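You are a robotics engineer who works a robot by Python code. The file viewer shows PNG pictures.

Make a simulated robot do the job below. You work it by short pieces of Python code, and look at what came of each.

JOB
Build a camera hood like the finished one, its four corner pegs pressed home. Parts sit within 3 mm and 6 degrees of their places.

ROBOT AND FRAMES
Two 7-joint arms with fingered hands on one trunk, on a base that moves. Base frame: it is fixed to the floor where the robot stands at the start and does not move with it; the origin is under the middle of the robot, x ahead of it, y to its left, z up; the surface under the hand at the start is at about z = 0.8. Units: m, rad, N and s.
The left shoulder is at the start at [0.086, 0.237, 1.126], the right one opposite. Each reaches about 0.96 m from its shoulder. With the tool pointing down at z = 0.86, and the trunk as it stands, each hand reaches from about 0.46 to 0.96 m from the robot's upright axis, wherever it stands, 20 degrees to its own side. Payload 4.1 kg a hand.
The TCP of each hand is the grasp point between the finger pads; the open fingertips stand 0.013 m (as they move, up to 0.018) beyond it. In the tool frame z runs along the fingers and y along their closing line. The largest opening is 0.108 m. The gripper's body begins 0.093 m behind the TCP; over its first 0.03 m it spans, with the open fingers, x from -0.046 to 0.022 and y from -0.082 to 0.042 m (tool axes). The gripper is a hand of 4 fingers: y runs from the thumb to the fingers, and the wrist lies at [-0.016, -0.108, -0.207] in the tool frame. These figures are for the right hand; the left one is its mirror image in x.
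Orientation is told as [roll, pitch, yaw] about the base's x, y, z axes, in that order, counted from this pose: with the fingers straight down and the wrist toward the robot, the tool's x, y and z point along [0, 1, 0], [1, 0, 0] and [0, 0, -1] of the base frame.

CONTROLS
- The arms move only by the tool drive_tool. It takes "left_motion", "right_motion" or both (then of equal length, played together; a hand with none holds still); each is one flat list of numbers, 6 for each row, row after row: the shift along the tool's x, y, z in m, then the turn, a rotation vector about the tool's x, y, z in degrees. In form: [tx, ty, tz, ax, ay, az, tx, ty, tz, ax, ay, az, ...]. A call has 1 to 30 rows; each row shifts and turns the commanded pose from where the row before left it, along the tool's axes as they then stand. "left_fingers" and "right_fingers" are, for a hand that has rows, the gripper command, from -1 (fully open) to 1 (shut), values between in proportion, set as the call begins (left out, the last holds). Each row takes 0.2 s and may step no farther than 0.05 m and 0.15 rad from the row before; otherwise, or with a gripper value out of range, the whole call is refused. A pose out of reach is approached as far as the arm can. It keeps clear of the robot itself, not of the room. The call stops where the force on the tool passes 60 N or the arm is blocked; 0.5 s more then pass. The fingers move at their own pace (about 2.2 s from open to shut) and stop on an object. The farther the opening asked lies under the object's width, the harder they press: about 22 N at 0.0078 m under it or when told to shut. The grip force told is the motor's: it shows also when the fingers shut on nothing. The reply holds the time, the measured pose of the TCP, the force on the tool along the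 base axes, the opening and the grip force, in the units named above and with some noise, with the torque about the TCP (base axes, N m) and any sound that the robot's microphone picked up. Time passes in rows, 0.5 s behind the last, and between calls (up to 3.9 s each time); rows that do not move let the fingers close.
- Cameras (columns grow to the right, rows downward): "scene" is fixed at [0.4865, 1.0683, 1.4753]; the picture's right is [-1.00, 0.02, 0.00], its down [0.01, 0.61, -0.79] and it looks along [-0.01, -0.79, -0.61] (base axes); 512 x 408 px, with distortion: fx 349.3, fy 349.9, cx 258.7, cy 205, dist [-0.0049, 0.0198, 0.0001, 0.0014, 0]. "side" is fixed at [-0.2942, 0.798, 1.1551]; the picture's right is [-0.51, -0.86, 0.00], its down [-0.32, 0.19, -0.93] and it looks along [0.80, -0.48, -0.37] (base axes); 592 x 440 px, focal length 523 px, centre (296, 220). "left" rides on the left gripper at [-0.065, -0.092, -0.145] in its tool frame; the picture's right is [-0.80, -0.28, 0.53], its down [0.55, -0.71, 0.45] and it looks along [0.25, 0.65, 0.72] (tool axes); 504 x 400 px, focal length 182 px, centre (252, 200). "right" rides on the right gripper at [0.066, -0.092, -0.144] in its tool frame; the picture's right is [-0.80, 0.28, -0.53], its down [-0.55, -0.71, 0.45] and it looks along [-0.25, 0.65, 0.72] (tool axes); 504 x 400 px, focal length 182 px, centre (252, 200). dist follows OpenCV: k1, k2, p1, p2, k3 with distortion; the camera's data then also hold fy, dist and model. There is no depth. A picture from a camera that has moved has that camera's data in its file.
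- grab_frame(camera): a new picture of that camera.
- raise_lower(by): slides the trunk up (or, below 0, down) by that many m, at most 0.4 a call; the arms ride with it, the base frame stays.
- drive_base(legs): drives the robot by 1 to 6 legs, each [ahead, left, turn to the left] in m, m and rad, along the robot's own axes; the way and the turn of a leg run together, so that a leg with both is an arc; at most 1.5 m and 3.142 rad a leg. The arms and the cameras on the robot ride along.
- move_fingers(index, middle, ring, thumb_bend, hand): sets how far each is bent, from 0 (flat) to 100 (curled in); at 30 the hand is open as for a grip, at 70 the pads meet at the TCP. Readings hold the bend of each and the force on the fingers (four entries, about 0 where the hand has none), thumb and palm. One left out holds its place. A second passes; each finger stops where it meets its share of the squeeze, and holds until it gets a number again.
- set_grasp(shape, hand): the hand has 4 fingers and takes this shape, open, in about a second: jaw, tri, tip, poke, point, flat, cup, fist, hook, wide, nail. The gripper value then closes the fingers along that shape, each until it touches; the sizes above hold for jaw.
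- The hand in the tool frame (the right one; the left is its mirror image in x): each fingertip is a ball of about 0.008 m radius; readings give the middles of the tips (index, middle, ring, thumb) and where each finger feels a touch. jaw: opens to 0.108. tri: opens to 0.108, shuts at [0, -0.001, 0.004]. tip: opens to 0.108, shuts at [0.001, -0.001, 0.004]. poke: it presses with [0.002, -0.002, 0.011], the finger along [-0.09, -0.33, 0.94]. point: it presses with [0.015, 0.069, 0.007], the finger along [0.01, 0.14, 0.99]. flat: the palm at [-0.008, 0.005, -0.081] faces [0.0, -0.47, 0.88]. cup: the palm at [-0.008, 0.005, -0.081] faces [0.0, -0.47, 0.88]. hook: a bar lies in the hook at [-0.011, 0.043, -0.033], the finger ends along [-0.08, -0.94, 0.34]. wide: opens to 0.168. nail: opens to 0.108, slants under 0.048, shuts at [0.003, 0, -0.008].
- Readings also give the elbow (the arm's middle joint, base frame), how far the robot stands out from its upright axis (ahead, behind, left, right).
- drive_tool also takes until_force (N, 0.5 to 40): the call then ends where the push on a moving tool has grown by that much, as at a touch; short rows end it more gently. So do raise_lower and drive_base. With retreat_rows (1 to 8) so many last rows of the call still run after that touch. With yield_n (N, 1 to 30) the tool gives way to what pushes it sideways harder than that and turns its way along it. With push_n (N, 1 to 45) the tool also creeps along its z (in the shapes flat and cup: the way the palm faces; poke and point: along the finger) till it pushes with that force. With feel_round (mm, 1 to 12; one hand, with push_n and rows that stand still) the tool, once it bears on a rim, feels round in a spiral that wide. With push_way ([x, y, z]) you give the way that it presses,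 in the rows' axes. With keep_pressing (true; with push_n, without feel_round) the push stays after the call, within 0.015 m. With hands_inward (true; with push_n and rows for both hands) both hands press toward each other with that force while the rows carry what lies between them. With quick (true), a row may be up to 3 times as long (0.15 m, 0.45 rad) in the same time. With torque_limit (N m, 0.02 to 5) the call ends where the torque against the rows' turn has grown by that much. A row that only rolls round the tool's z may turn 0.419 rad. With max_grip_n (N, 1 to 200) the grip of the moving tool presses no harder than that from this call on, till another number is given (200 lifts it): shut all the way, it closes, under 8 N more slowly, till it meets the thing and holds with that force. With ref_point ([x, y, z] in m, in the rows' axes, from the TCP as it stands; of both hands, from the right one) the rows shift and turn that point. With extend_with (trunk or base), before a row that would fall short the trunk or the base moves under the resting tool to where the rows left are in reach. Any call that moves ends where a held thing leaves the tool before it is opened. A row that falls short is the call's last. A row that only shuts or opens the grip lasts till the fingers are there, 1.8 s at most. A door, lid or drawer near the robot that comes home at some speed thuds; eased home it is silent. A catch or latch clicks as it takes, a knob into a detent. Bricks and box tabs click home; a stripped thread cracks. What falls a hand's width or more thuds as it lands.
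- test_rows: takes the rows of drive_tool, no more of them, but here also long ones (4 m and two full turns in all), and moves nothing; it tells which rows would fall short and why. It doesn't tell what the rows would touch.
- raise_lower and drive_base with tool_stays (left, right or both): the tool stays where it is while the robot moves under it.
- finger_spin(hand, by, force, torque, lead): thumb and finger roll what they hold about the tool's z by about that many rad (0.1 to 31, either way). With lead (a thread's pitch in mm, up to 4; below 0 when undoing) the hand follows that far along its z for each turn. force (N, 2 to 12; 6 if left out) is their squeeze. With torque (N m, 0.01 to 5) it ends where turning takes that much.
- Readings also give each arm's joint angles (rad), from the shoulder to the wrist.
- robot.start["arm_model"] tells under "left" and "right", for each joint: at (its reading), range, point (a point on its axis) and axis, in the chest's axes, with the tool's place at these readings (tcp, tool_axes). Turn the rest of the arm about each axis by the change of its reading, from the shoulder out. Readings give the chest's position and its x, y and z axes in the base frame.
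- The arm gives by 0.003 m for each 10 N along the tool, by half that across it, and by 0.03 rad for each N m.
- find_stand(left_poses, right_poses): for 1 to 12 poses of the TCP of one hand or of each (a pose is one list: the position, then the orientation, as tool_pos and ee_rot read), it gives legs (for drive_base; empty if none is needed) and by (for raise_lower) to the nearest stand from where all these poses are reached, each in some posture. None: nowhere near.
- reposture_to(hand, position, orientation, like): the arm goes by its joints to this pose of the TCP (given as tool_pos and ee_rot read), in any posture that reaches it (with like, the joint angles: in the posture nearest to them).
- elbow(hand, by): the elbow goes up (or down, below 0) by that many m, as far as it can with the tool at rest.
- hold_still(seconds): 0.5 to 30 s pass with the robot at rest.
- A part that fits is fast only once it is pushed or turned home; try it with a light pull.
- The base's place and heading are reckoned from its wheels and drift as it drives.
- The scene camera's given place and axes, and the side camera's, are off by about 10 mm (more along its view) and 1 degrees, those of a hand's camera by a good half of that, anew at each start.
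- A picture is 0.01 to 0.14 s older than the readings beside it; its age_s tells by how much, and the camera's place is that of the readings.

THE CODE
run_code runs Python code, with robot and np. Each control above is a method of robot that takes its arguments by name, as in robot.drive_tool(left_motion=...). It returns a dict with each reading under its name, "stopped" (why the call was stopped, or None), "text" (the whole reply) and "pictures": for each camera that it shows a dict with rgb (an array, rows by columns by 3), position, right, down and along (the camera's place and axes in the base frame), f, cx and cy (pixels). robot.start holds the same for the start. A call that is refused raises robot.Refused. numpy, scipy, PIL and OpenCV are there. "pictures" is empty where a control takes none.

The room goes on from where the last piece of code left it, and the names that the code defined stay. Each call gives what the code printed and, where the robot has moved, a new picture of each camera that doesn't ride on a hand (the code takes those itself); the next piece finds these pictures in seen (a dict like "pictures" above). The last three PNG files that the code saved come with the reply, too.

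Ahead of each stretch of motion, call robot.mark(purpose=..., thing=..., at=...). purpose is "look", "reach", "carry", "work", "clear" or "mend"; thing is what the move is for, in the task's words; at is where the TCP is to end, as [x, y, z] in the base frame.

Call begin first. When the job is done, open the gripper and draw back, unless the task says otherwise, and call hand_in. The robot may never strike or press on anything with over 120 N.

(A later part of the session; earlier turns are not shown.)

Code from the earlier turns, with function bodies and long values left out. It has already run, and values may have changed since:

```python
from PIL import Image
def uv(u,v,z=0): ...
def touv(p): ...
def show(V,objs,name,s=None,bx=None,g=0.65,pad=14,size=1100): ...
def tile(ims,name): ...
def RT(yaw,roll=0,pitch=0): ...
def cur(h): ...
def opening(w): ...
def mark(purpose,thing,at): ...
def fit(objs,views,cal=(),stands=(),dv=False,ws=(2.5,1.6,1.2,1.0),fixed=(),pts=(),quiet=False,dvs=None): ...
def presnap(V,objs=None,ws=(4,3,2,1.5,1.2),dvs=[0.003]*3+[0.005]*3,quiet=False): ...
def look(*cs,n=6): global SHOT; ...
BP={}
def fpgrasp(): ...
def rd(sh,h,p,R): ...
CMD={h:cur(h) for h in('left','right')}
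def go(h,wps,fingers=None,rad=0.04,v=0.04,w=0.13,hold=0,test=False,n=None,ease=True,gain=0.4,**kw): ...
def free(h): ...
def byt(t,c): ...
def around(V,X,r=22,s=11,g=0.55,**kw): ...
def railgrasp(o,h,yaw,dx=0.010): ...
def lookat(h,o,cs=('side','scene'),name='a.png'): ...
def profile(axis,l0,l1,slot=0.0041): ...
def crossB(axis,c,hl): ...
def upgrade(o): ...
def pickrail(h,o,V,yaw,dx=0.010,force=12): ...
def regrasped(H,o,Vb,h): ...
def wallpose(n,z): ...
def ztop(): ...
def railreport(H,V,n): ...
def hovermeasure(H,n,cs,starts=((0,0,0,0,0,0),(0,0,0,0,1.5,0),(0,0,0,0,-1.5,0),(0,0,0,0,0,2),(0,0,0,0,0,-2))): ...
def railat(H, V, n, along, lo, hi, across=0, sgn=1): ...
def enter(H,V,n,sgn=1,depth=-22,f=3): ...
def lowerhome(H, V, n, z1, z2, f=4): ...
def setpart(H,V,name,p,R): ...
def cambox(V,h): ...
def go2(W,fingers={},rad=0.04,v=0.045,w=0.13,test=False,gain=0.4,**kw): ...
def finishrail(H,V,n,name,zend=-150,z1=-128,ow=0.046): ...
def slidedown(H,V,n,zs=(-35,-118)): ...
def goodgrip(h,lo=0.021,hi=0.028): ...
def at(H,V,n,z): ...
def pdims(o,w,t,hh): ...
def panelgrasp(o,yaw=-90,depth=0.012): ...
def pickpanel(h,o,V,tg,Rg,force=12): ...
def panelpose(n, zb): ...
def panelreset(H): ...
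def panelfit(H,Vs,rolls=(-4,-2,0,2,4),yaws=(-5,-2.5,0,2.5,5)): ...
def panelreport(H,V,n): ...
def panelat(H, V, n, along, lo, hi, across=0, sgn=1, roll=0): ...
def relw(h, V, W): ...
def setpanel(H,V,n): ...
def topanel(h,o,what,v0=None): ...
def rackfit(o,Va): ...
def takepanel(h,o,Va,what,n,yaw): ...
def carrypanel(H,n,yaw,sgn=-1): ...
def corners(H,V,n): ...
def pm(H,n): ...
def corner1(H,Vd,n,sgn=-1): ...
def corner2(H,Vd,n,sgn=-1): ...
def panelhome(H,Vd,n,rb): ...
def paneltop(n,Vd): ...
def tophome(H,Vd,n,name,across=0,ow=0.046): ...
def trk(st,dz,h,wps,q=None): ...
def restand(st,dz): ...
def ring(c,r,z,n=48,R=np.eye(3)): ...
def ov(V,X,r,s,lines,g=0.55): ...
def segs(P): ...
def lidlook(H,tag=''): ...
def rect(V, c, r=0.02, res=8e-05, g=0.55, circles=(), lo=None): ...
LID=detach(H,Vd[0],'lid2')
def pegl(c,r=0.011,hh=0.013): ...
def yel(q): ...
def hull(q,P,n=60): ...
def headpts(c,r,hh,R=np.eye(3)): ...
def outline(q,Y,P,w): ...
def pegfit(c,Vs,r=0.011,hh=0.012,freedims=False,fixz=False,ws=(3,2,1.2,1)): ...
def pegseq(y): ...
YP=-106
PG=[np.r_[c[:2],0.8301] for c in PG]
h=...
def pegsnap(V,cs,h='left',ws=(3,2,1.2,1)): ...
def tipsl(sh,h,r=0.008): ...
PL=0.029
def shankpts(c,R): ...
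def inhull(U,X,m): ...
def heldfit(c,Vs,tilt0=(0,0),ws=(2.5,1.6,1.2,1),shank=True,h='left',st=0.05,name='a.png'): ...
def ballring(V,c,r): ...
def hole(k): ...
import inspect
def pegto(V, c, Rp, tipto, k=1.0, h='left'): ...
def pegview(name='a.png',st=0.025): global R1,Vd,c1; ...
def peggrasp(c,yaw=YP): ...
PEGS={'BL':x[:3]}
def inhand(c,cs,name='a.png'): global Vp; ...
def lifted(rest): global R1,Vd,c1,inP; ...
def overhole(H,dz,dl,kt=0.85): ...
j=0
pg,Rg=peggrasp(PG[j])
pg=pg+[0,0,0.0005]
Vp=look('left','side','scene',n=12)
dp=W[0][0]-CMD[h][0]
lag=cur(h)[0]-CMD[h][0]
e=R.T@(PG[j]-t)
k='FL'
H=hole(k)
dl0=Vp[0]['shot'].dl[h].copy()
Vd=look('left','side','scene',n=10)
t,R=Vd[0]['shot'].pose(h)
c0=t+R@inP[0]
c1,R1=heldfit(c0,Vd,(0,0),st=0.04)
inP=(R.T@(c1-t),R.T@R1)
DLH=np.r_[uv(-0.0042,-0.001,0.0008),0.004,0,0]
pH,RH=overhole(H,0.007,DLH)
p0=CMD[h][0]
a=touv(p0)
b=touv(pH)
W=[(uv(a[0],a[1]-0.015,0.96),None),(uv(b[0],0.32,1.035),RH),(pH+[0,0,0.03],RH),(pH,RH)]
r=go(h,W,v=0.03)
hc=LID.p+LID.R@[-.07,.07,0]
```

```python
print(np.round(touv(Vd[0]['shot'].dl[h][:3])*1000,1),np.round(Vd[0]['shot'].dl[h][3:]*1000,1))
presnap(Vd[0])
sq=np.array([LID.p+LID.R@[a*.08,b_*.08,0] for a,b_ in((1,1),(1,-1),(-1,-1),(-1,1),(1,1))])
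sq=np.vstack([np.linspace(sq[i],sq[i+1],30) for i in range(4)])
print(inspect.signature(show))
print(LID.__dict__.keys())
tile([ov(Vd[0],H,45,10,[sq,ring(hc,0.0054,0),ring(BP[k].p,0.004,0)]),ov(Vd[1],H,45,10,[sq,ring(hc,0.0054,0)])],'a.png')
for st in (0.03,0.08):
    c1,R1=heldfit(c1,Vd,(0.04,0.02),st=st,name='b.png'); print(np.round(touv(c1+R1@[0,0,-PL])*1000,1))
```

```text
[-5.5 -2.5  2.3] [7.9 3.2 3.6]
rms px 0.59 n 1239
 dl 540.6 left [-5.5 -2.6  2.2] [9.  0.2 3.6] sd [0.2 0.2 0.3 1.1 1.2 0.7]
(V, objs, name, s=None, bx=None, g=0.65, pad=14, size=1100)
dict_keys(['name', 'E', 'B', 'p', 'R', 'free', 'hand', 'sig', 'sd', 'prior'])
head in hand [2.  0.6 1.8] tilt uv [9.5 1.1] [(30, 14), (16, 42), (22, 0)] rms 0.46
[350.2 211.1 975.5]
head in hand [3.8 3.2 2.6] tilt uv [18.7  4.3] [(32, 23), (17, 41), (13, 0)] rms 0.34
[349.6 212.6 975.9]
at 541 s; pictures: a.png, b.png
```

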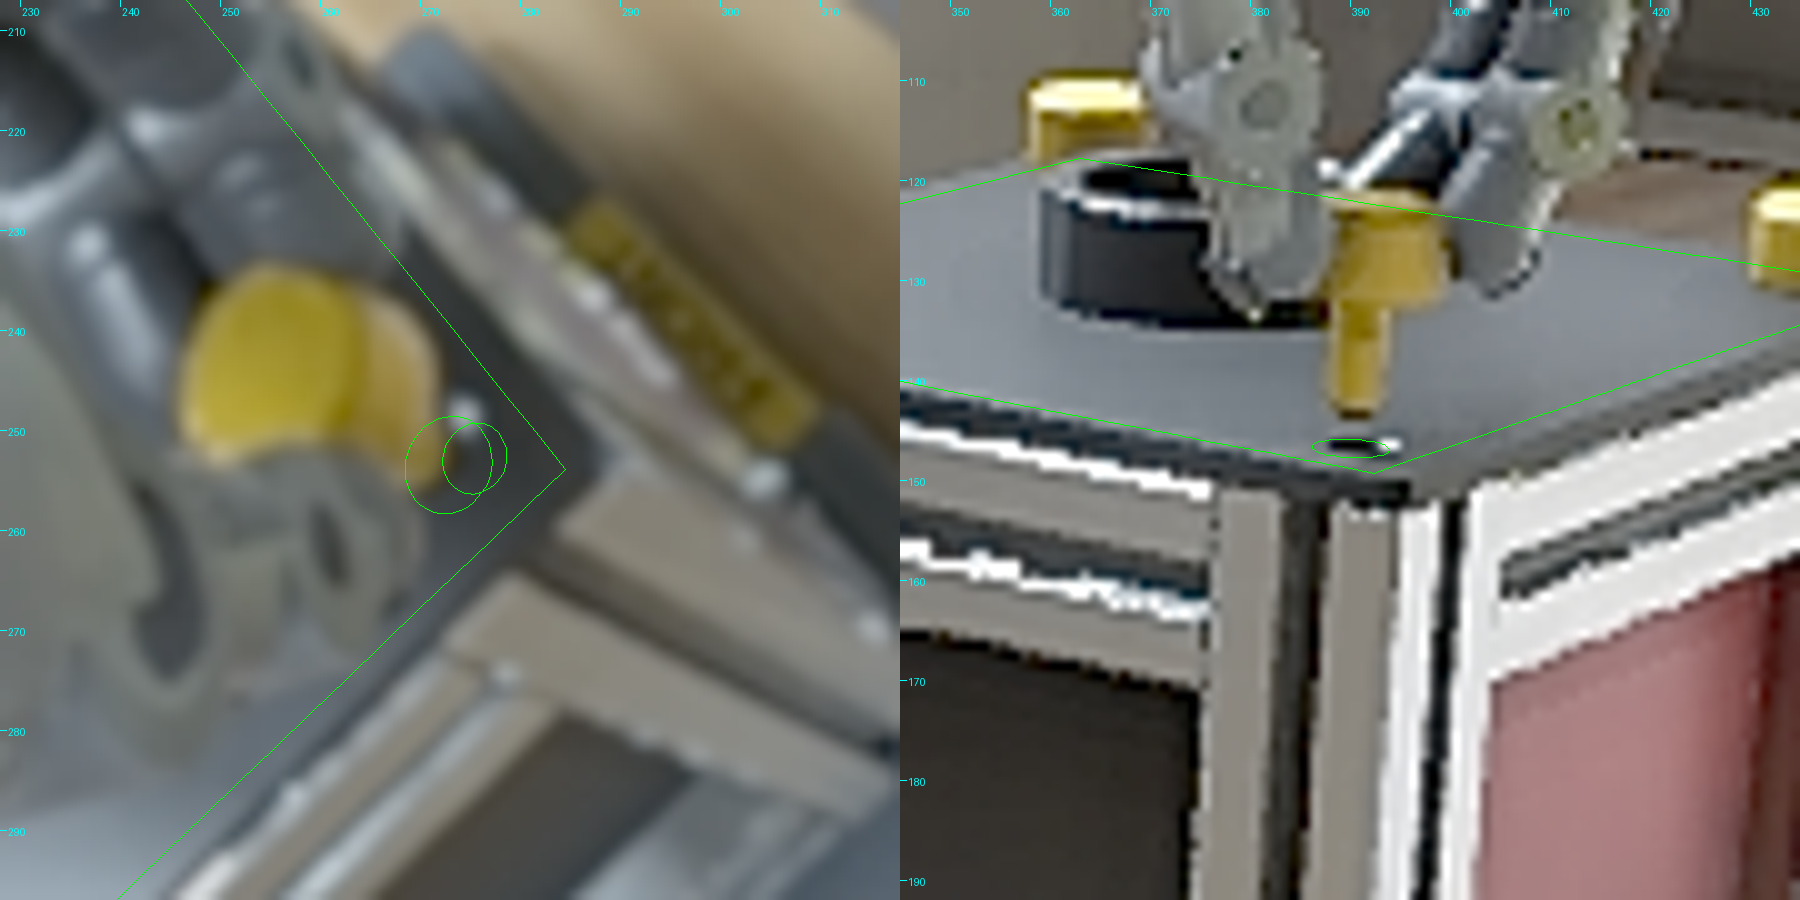

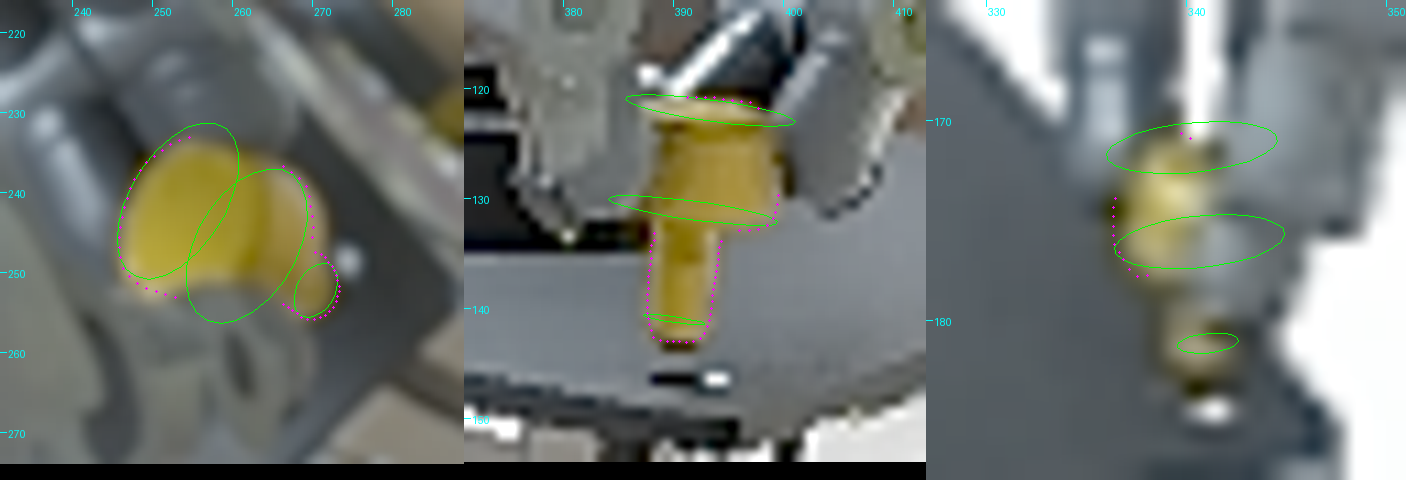

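```python
H=uv(0.3484,0.2094,0.9695)
til=touv(np.zeros(3)); tv=uv(np.radians(7.5),np.radians(1.8),0)
c1,R1=heldfit(c1,Vd,tuple(tv[:2]),st=0.006,name='b.png'); print(np.round(touv(c1+R1@[0,0,-PL])*1000,1))
t,R=Vd[0]['shot'].pose(h); inP=(R.T@(c1-t),R.T@R1)
W=relw(h,Vd[0],[pegto(Vd[0],c1,R1,H+[0,0,0.0015],0.7)])
lag=cur(h)[0]-CMD[h][0]
print(np.round(touv(W[0][0]-CMD[h][0])*1000,1),np.round(touv(lag)*1000,1))
W=[(W[0][0]+0.5*lag,W[0][1])]
mark('carry','corner peg',W[0][0])
r=go(h,W,v=0.003,w=0.03,until_force=4)
print(r['left_finger forces'],r['left_fingertips'],r['left_touch'])
pegview(st=0.015)
```

```text
head in hand [2.2 0.1 1.8] tilt uv [7.6 1.9] [(30, 14), (16, 41), (23, 0)] rms 0.49
[350.1 210.6 975.3]
[-2.4  1.7 -4.2] [ 2.3  0.  -1. ]
t542.3 left uvz [350.3 210.2 999.7] rpy [   2.18   -6.19 -106.24] F [0.7 0.7 0.6] T [ 0.01  0.02 -0.04] open 12.4 grip 14.2
   lag [-0.5 -1.5 -0.3] [ 0.12  0.01 -0.02]
[10.8, 5.6, 0.1, 0.0, 13.0, 0.0] [[-0.0097, 0.0131, 0.0037], [0.0103, 0.0124, 0.0056], [0.0264, -0.0037, -0.071], [-0.0004, -0.0168, 0.003]] [[-0.0065, 0.0089, 0.0039], [0.0061, 0.008, 0.0041], None, [-0.0001, -0.0111, 0.0022]]
predicted tip off [-0.5 -1.   1.5]
head in hand [ 3.9 -0.3  1.3] tilt uv [ 1.4 -0.7] [(33, 0), (25, 35), (24, 0)] rms 0.41
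tip off [ 1.6 -1.4  2. ] top [ 1.3 -2.1 31. ]
at 542 s; pictures: scene, side, a.png, b.png
```

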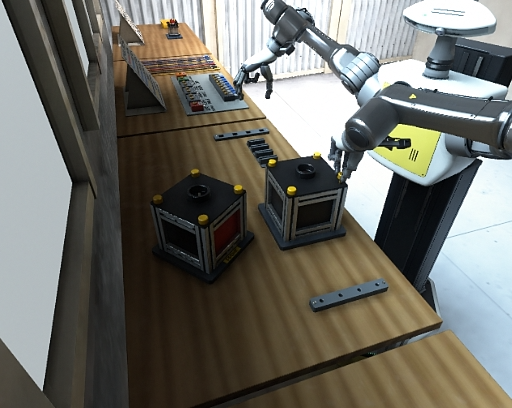

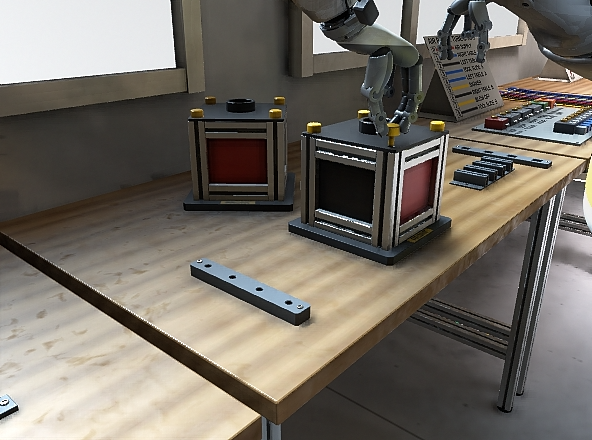

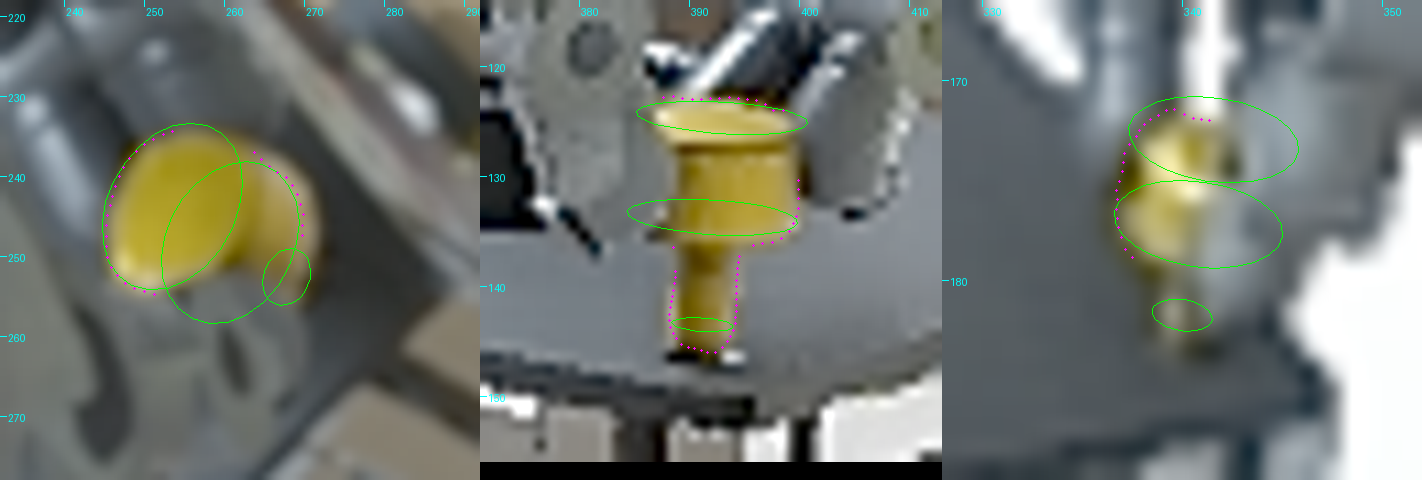

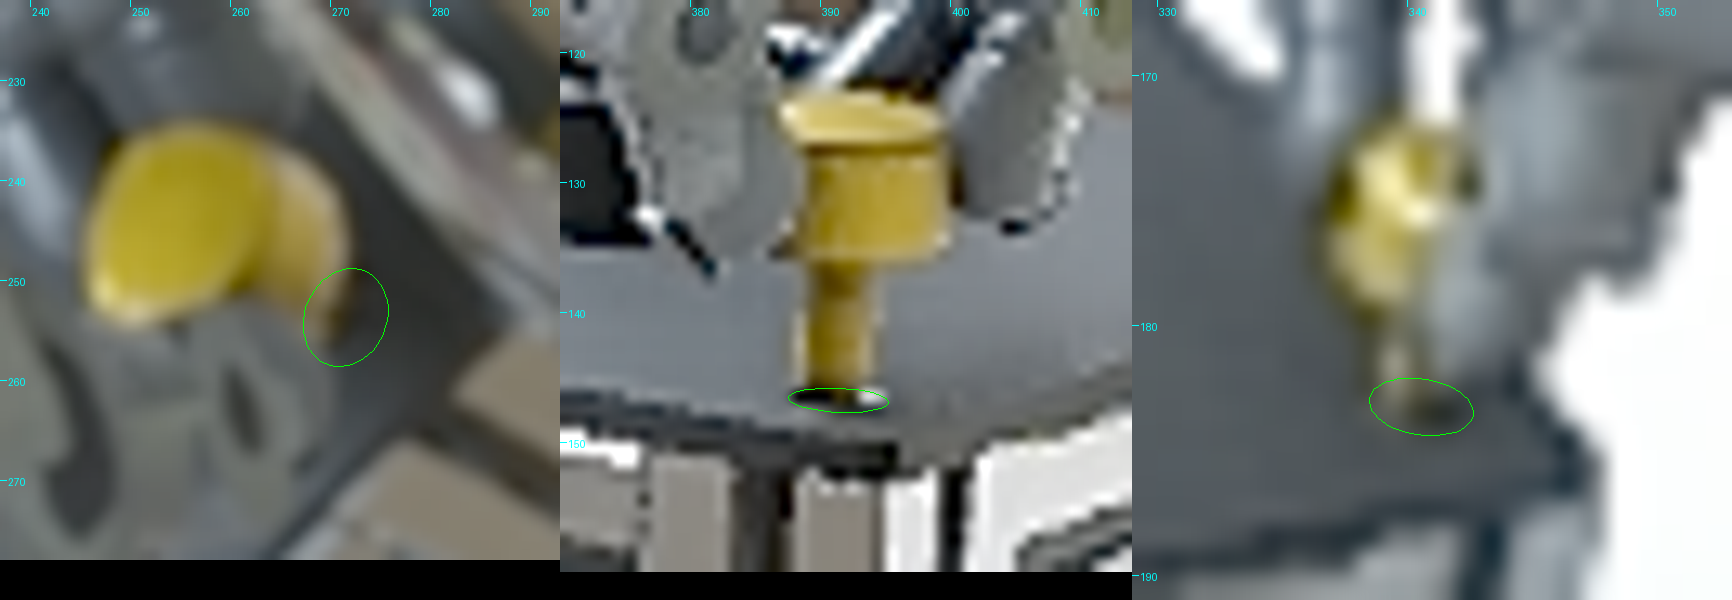

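```python
t0=cur(h)[0].copy()
mark('work','corner peg',t0-[0,0,0.013])
p0=CMD[h][0]
r=go(h,[(p0+uv(-0.0013,0.0006,-0.0008),None),(p0+uv(-0.0013,0.0006,-0.0155),None)],v=0.0016,until_force=4.5,rad=0.0005)
print(r['left_finger forces'],r['left_fingertips'],'moved',touv(cur(h)[0]-t0)*1000)
pegview(st=0.015)
```

```text
t544.6 left uvz [350.  209.7 990.3] rpy [   2.06   -6.13 -106.3 ] F [-0.2 -0.3 -2.9] T [-0.01  0.03  0.03] open 11.3 grip 19.5
   > stopped in row 9 (left hand): the force on the tool changed by as much as was asked; the commanded pose now lies on the row's line, as far along as the tool got
   lag [ 0.6 -1.9  0. ] [ 0.16  0.1  -0.08]
[14.4, 9.6, 0.1, 0.0, 18.0, 0.0] [[-0.0086, 0.0125, 0.0035], [0.0091, 0.0124, 0.0055], [0.0264, -0.0037, -0.071], [0.0005, -0.0158, 0.0035]] moved [-0.3481 -0.4109 -9.4   ]
predicted tip off [-1.   0.3 -5.3]
head in hand [4.1 2.3 3.8] tilt uv [1.8 0.6] [(31, 8), (21, 0), (16, 0)] rms 0.44
tip off [ 0.3 -2.7 -6.9] top [ 0.6 -3.6 22. ]
at 545 s; pictures: scene, side, a.png, b.png
```

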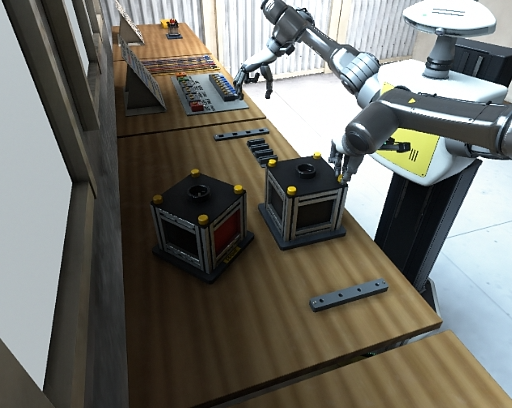

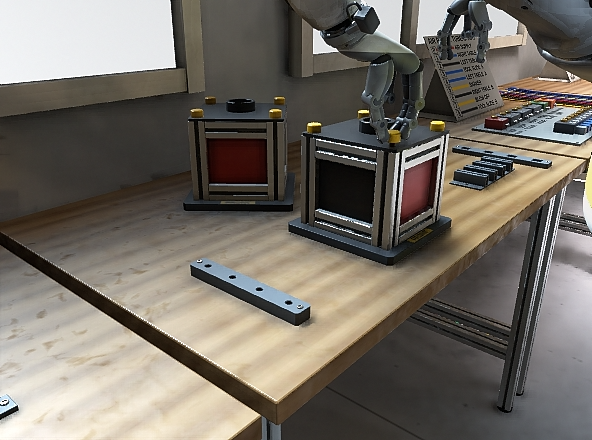

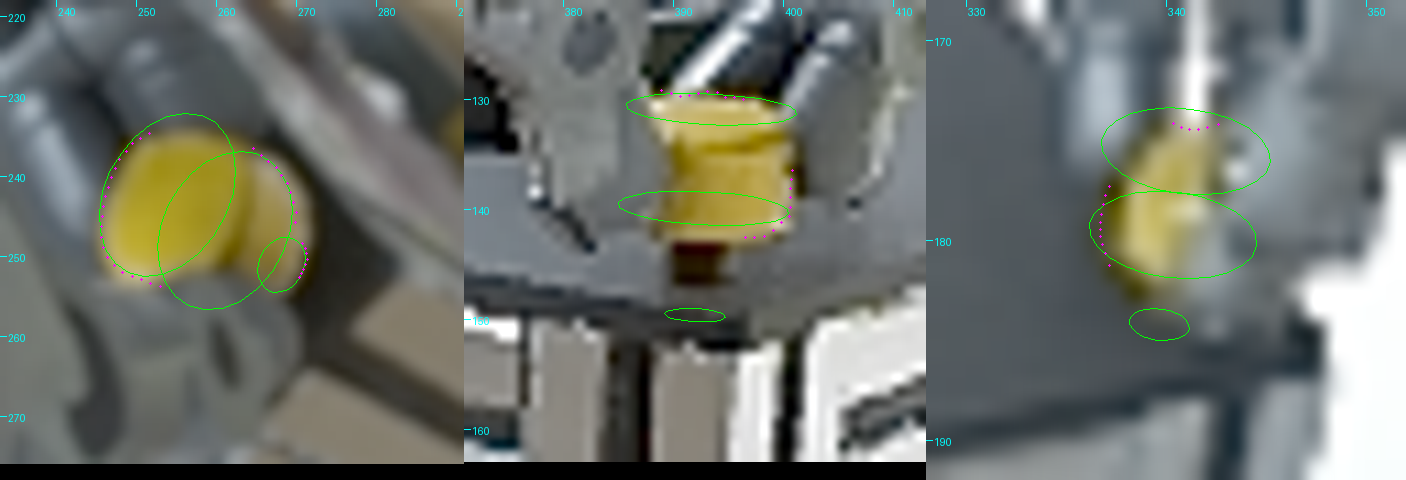

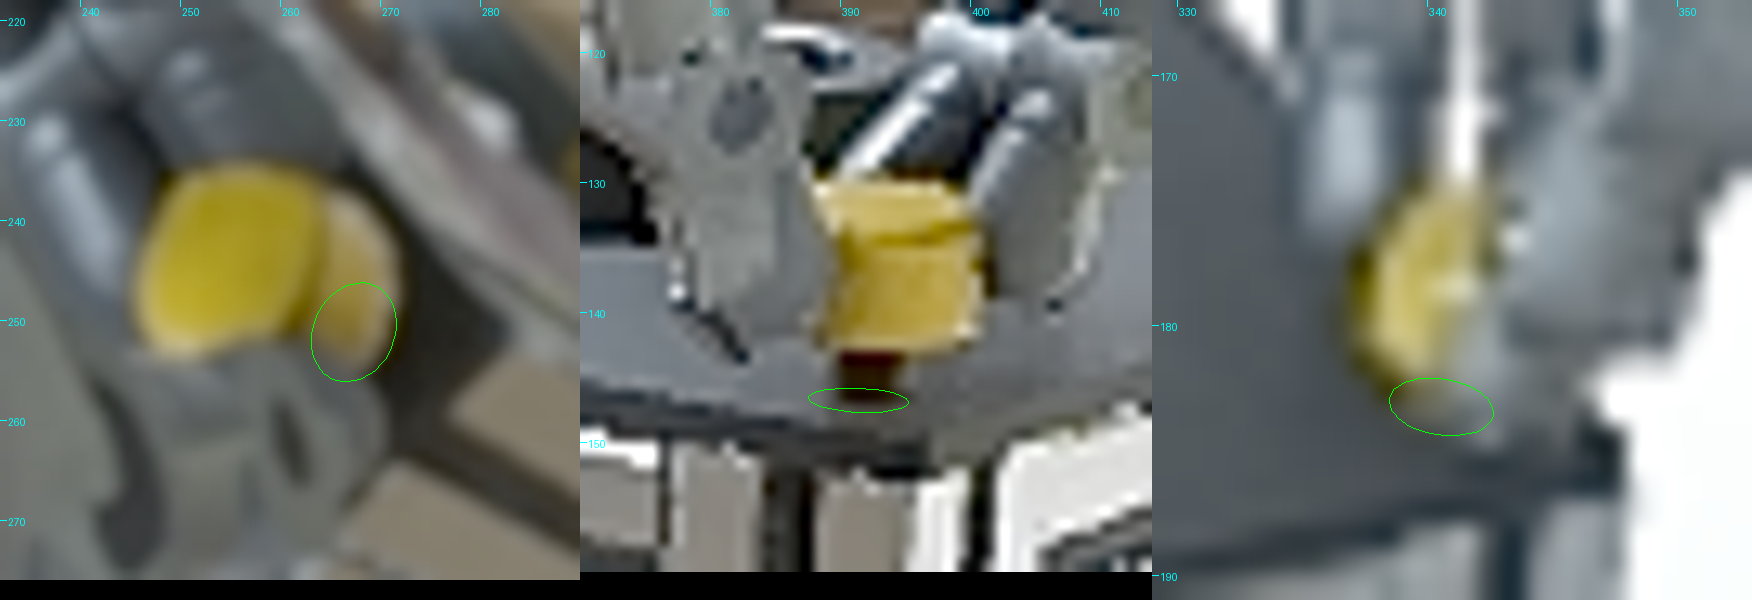

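```python
t0=cur(h)[0].copy()
mark('work','corner peg',t0+uv(0,0.001,-0.004))
p0=CMD[h][0]
r=go(h,[(p0+uv(0.0,0.0012,-0.001),None),(p0+uv(0.0,0.0012,-0.007),None)],v=0.0015,until_force=10,rad=0.0005,ease=False)
print(r['left_finger forces'],r['left_fingertips'],'moved',touv(cur(h)[0]-t0)*1000)
pegview(st=0.015)
```

```text
t546.1 left uvz [348.4 211.8 987.6] rpy [   2.41   -6.19 -106.24] F [-0.4 -2.1  7.9] T [-0.05  0.01  0.  ] open 12.9 grip 20.1
   lag [-1.3 -0.3  4.3] [-0.06 -0.25  0.04]
[17.0, 11.6, 0.0, 0.1, 19.3, 0.1] [[-0.0081, 0.0127, 0.0039], [0.0104, 0.0121, 0.0038], [0.0264, -0.0037, -0.071], [0.0005, -0.0158, 0.0035]] moved [-1.6434  2.0247 -2.7   ]
predicted tip off [-1.7  1.  -9.9]
head in hand [3.7 1.6 1.6] tilt uv [0.3 0.3] [(31, 13), (24, 1), (17, 0)] rms 0.54
tip off [-0.7 -1.8 -9.4] top [-0.5 -2.  19.6]
at 546 s; pictures: scene, side, a.png, b.png
```

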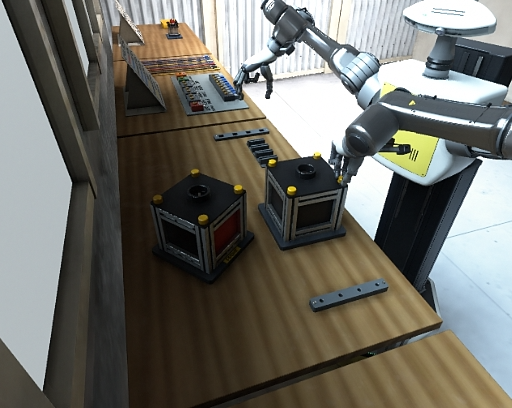

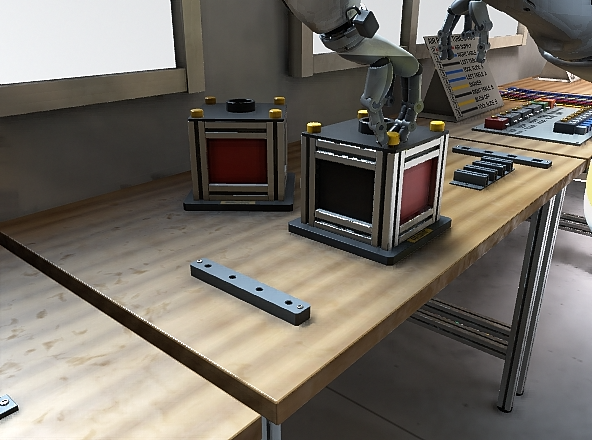

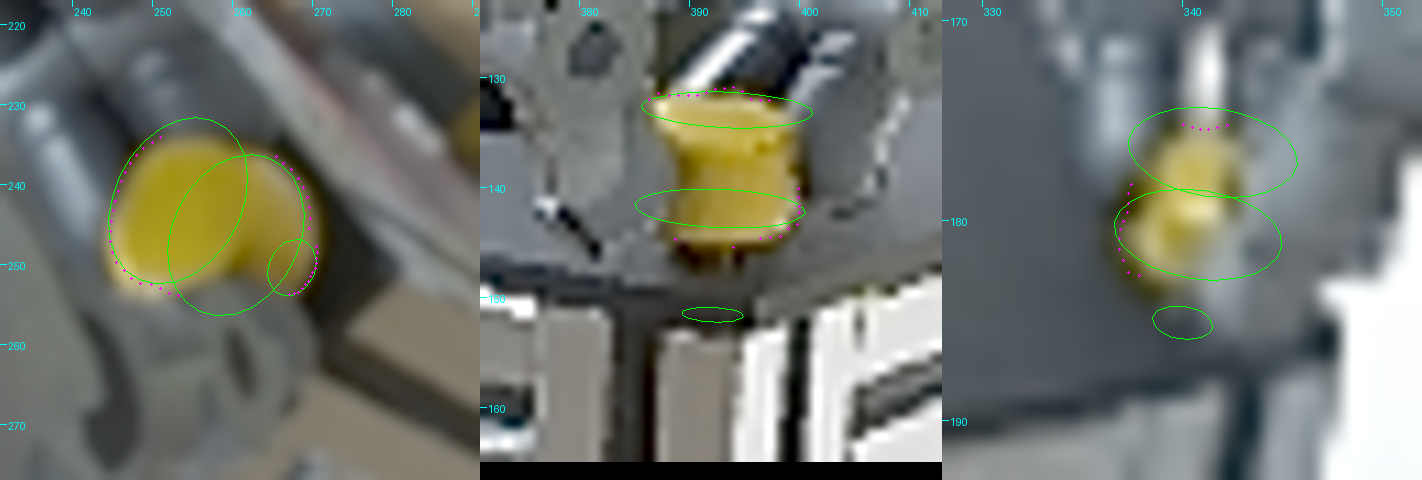

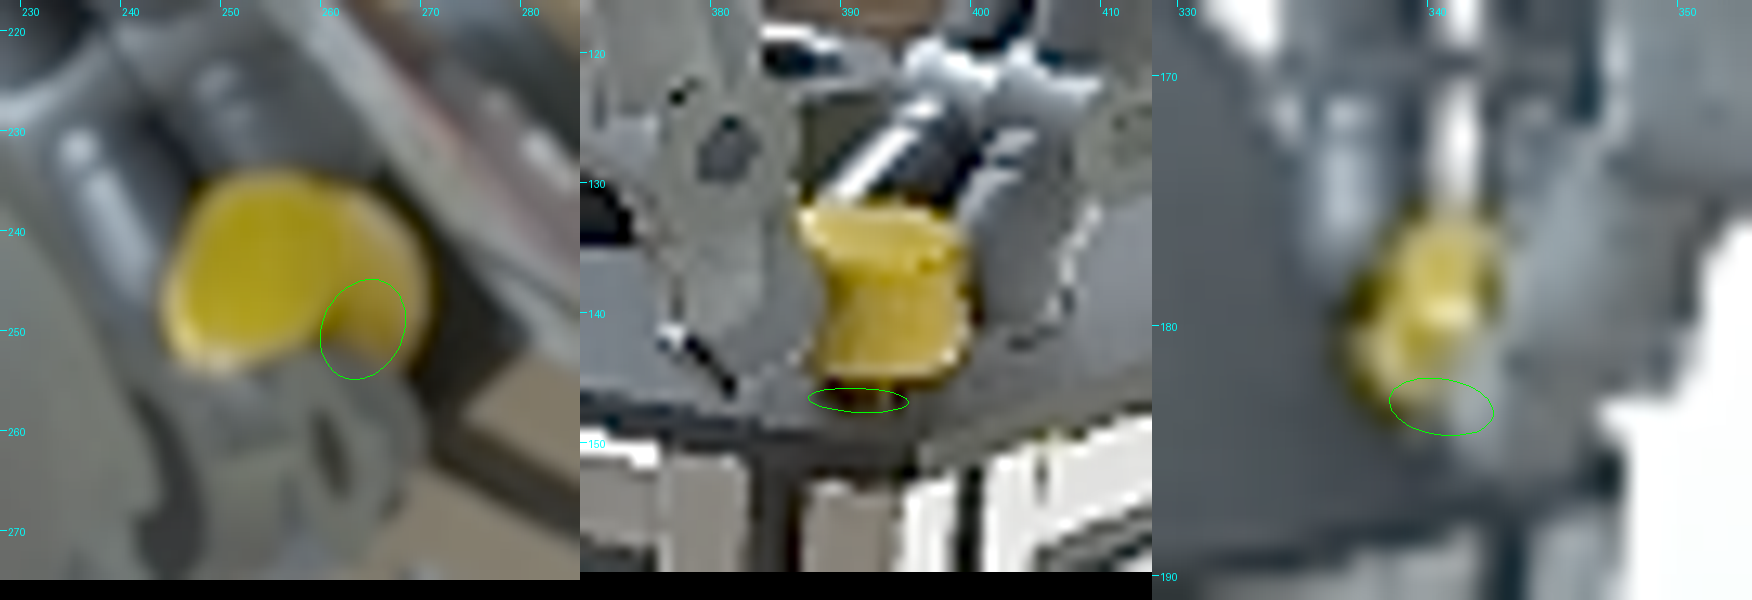

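```python
t1=cur(h)[0].copy()
mark('work','corner peg',t1-[0,0,0.0055])
r=go(h,[(CMD[h][0]+uv(0.0003,0,-0.0115),None)],v=0.0015,until_force=22,ease=False,max_grip_n=25,fingers=1)
print(r['left_finger forces'],r['left_fingertips'],r['left_touch'],'sunk',(t1-cur(h)[0])[2]*1000)
pegview(st=0.003)
```

```text
t548.2 left uvz [350.  211.3 981.1] rpy [   2.58   -6.3  -106.3 ] F [ 1.6 -0.5 18. ] T [-0.02  0.08 -0.09] open 12.0 grip 21.9
   > heard: snap
   lag [ 0.6 -0.6  9.3] [-0.19 -0.28 -0.01]
[26.3, 14.5, 0.0, 0.1, 23.3, 0.0] [[-0.0097, 0.0126, 0.0037], [0.0104, 0.0121, 0.0038], [0.0264, -0.0037, -0.071], [0.0001, -0.0155, 0.0039]] [[-0.0091, 0.0115, 0.0063], [0.0069, 0.0089, 0.0035], None, [0.0001, -0.0107, 0.0038]] sunk 6.500000000000061
predicted tip off [ -0.7   1.6 -14.3]
head in hand [4.1 2.  3.6] tilt uv [1.8 0.4] [(20, 0), (22, 0), (17, 0)] rms 0.41
tip off [  0.6  -0.9 -15.7] top [ 0.8 -1.8 13.3]
at 548 s; pictures: scene, side, a.png, b.png
```

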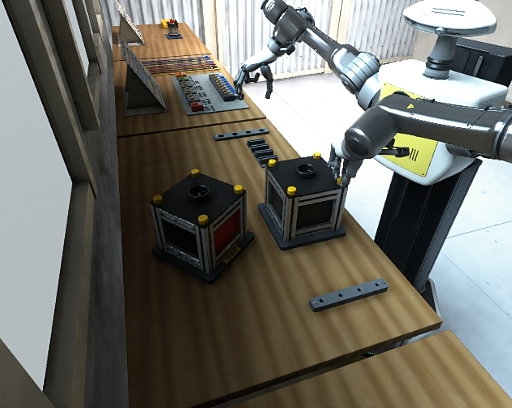

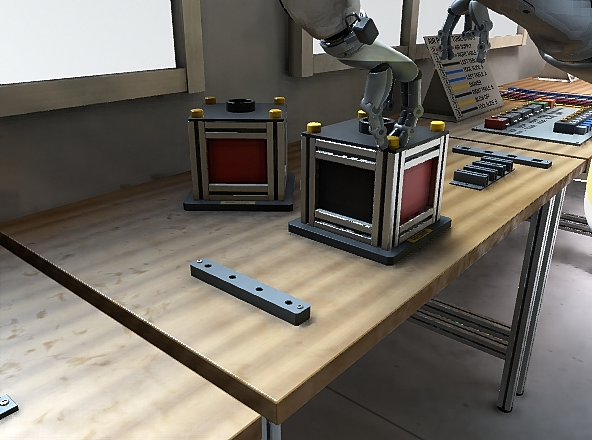

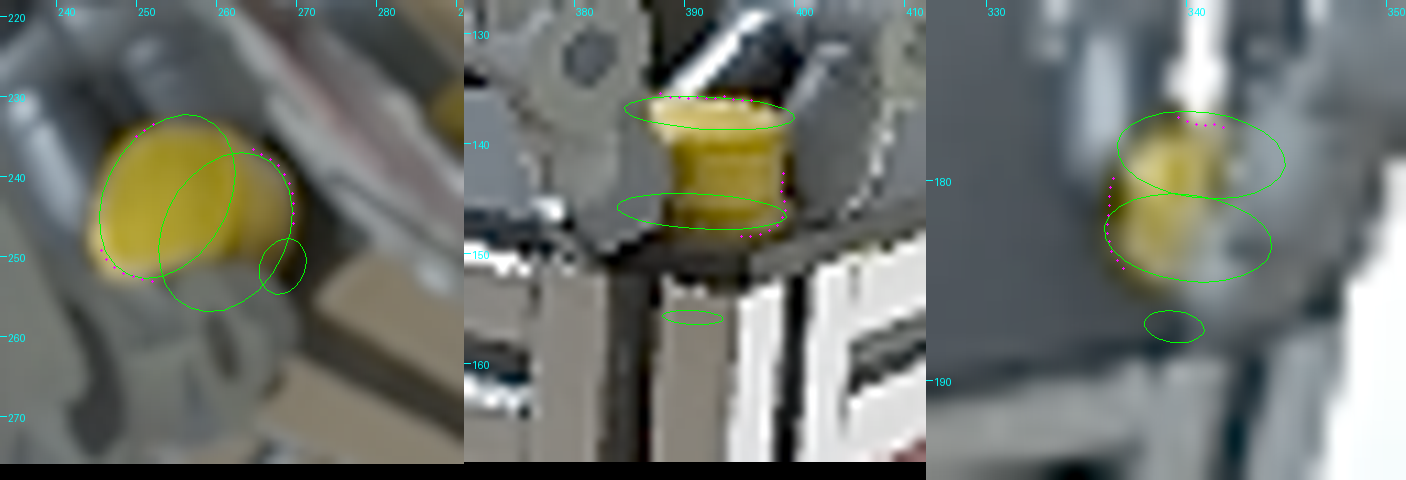

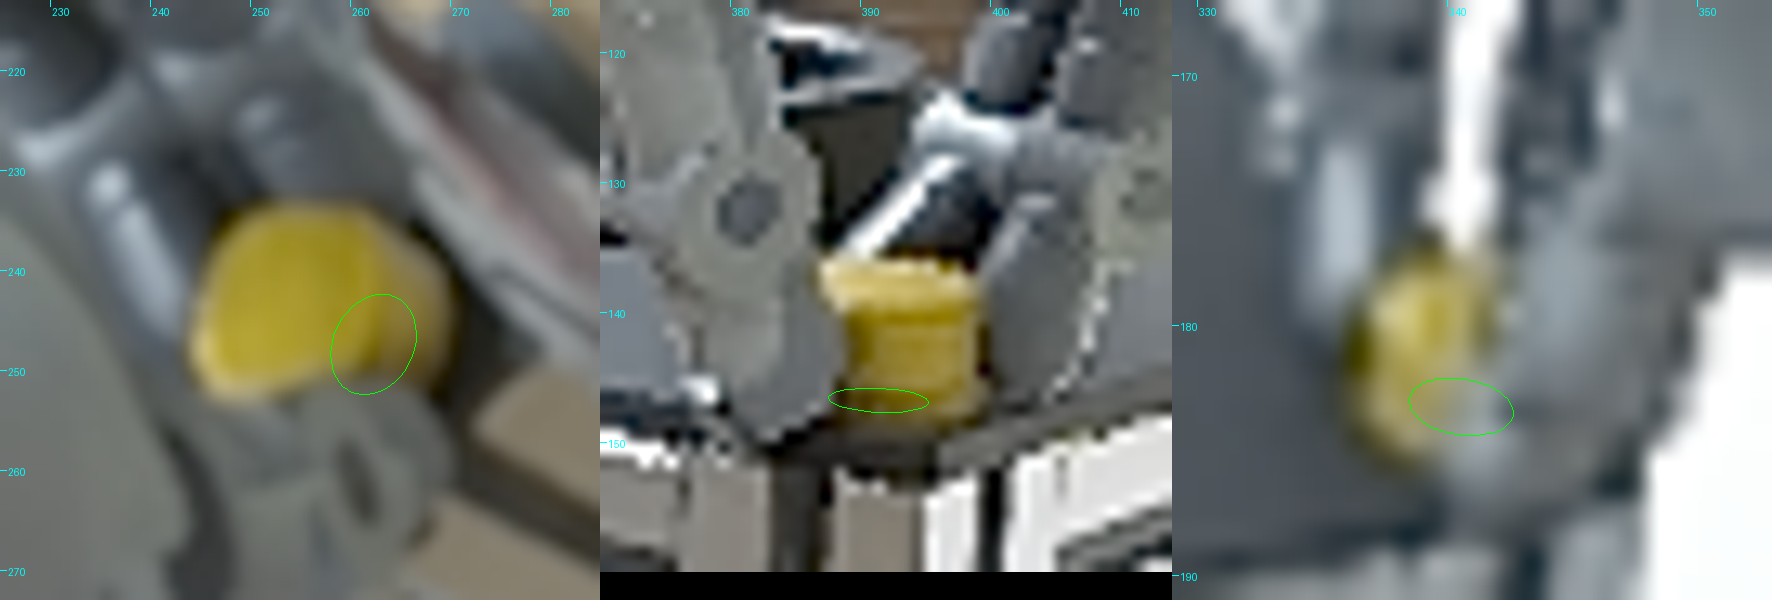

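```python
t2=cur(h)[0].copy()
mark('work','corner peg',t2+[0,0,0.002])
r=go(h,[(CMD[h][0]+uv(0,0,0.0118),None)],v=0.003,hold=2,max_grip_n=18)
print(r['left_finger forces'],r['left_fingertips'],r['left_touch'],'rose',(cur(h)[0]-t2)[2]*1000)
pegview(st=0.003)
```

```text
t550.3 left uvz [350.4 213.  982.7] rpy [   2.12   -6.13 -106.35] F [ 0.4 -0.7 -5.3] T [0.01 0.01 0.04] open 11.3 grip 17.8
   lag [ 0.7  1.3 -0.9] [ 0.18  0.22 -0.11]
[10.5, 9.7, 0.0, 0.1, 16.1, 0.0] [[-0.0103, 0.0139, 0.0036], [0.0099, 0.0123, 0.0047], [0.0264, -0.0037, -0.071], [0.0001, -0.0155, 0.0039]] [[-0.0079, 0.0094, 0.0052], [0.0057, 0.0097, 0.0035], None, [-0.0002, -0.0089, 0.0027]] rose 1.6000000000000458
predicted tip off [ -0.9   2.2 -13.5]
head in hand [4.2 3.3 3.2] tilt uv [2.2 0.6] [(33, 0), (24, 0), (15, 0)] rms 0.45
tip off [  0.2  -1.6 -14.5] top [ 0.5 -2.7 14.5]
at 550 s; pictures: scene, side, a.png, b.png
```

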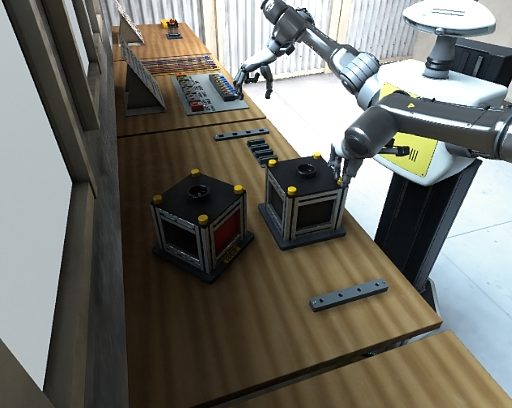

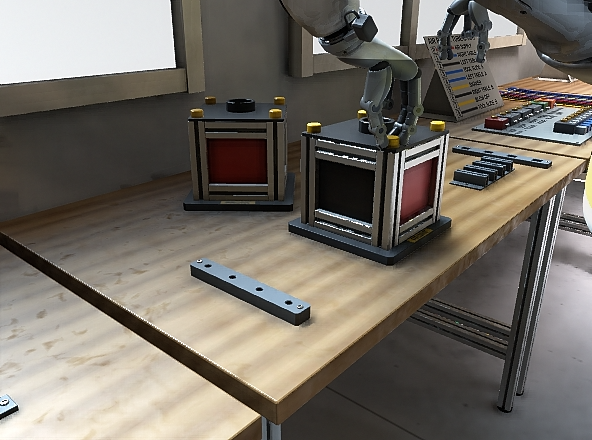

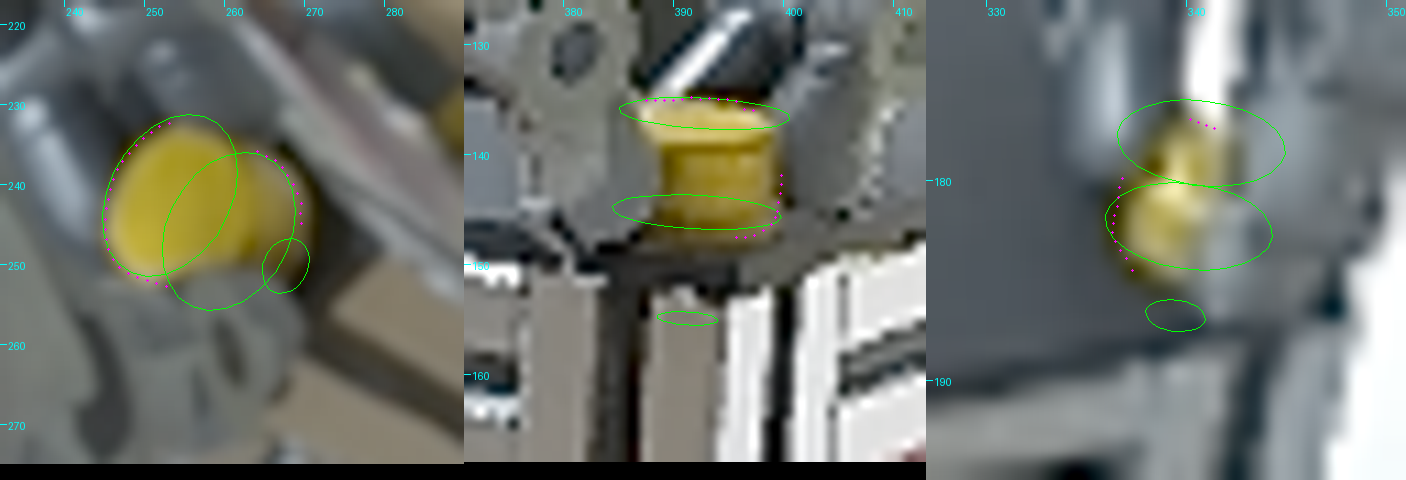

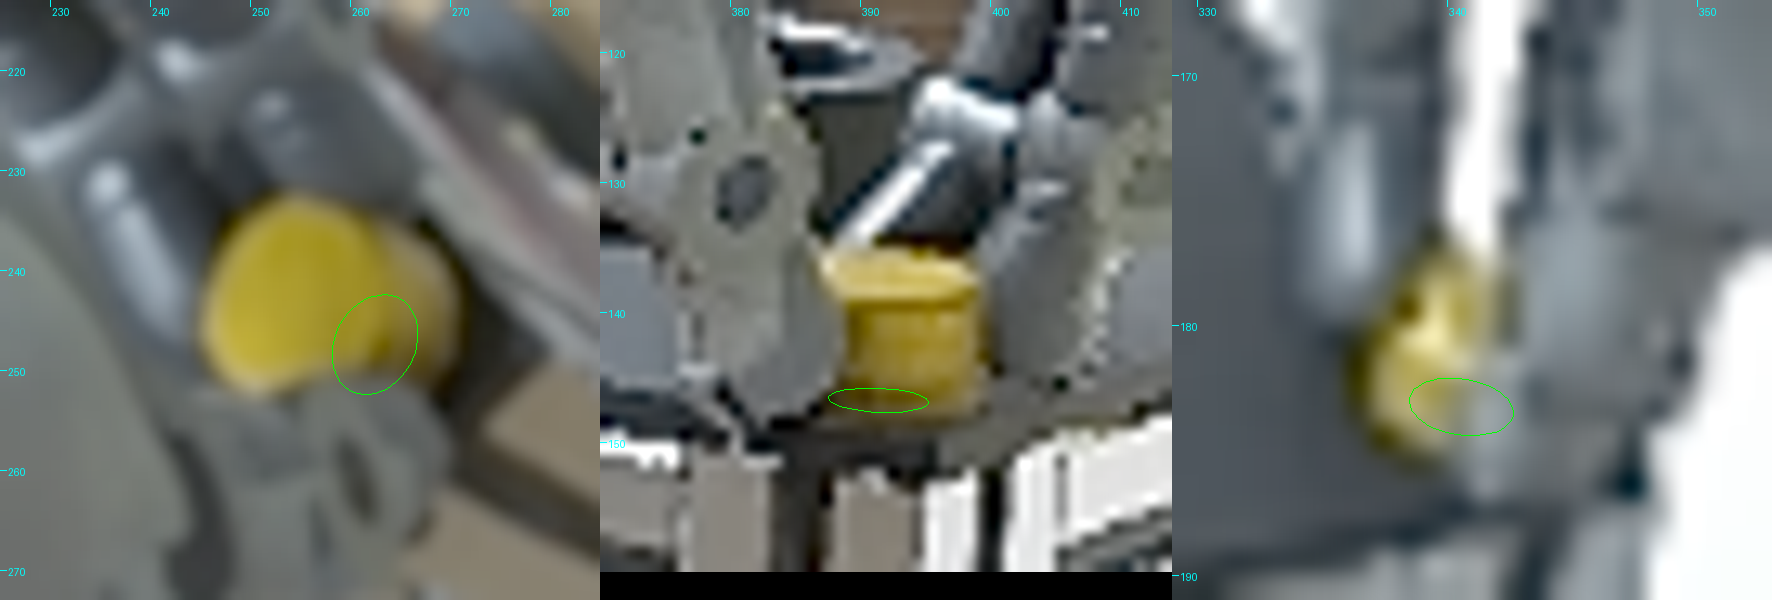

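```python
mark('work','corner peg',t2)
r=go(h,[(CMD[h][0]+uv(0,-0.0006,-0.0042),None)],v=0.002,ease=False)
print('rose',(cur(h)[0]-t2)[2]*1000)
pend=uv(0.34,0.31,1.12)
mark('clear','corner peg',pend)
r=go(h,[(CMD[h][0]+uv(0,0,0.004),None)],fingers=opening(0.038),n=2,hold=3)
print(free(h),r['left_finger forces'],r['left_fingertips'])
assert free(h)
p0=CMD[h][0]
W=[(p0+[0,0,0.06],None),(pend,RT(YP))]
ok=go(h,W,test=True); print(ok)
assert ok
r=go(h,[(p0+[0,0,0.03],None)],v=0.012)
assert free(h)
r=go(h,W,v=0.025,fingers=-1)
Vf=look('left','side','scene','right',n=14)
Vf[0]['shot'].dl[h]=DLH.copy()
for V in Vf[:3]: presnap(V)
PEGS['FL']=uv(0.3486,0.2092,0.9833)
tile([ov(Vf[1],LID.p-[0,0,0.06],90,5,[]),ov(Vf[2],LID.p-[0,0,0.06],56,8,[])],'a.png')
Image.fromarray(Vf[0]['img'].astype(np.uint8) if Vf[0]['img'].max()>2 else (Vf[0]['img']*255).astype(np.uint8)).resize((1260,1000),Image.BICUBIC).save('b.png')
```

```text
t551.4 left uvz [348.6 211.9 982.8] rpy [   2.18   -6.13 -106.24] F [ 0.8 -1.2  2. ] T [0.03 0.01 0.03] open 11.9 grip 13.2
   lag [-1.3  0.3  3.4] [0.09 0.08 0.05]
rose 1.7000000000000348
t552.9 left uvz [350.5 212.3 984.9] rpy [   2.18   -6.13 -106.24] F [-0.5 -0.2  0.2] T [-0.02  0.02 -0.01] open 40.2 grip 0.0
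   lag [1.1 0.6 0.1] [0.05 0.05 0.03]
True [0.0, 0.1, 0.0, 0.0, 0.1, 0.1] [[-0.0098, 0.0266, 0.0033], [0.0096, 0.0266, 0.0038], [0.0271, -0.0069, -0.0598], [0.0018, -0.0267, 0.002]]
True
t554.2 left uvz [ 348.8  213.2 1015. ] rpy [   2.18   -6.13 -106.24] F [ 1.4 -0.7 -1. ] T [-0.01 -0.01 -0.02] open 40.5 grip 0.1
   lag [-1.   1.2  0.2] [0.03 0.03 0.02]
t556.2 left uvz [ 339.2  309.5 1123.1] rpy [   0.11   -0.23 -106.01] F [0.6 0.1 0.6] T [ 0.04 -0.01  0.  ] open 105.0 grip 0.1
   lag [-0.8 -0.5  3.1] [-0.25 -0.05 -0.01]
rms px 0.66 n 712
 dl 556.2 left [-5.4 -1.8  2.4] [ 5.4 -2.1  3.4] sd [0.5 0.8 0.7 2.3 1.8 1.2]
rms px 0.40 n 2246
rms px 0.41 n 1359
at 556 s; pictures: scene, side, a.png, b.png
```

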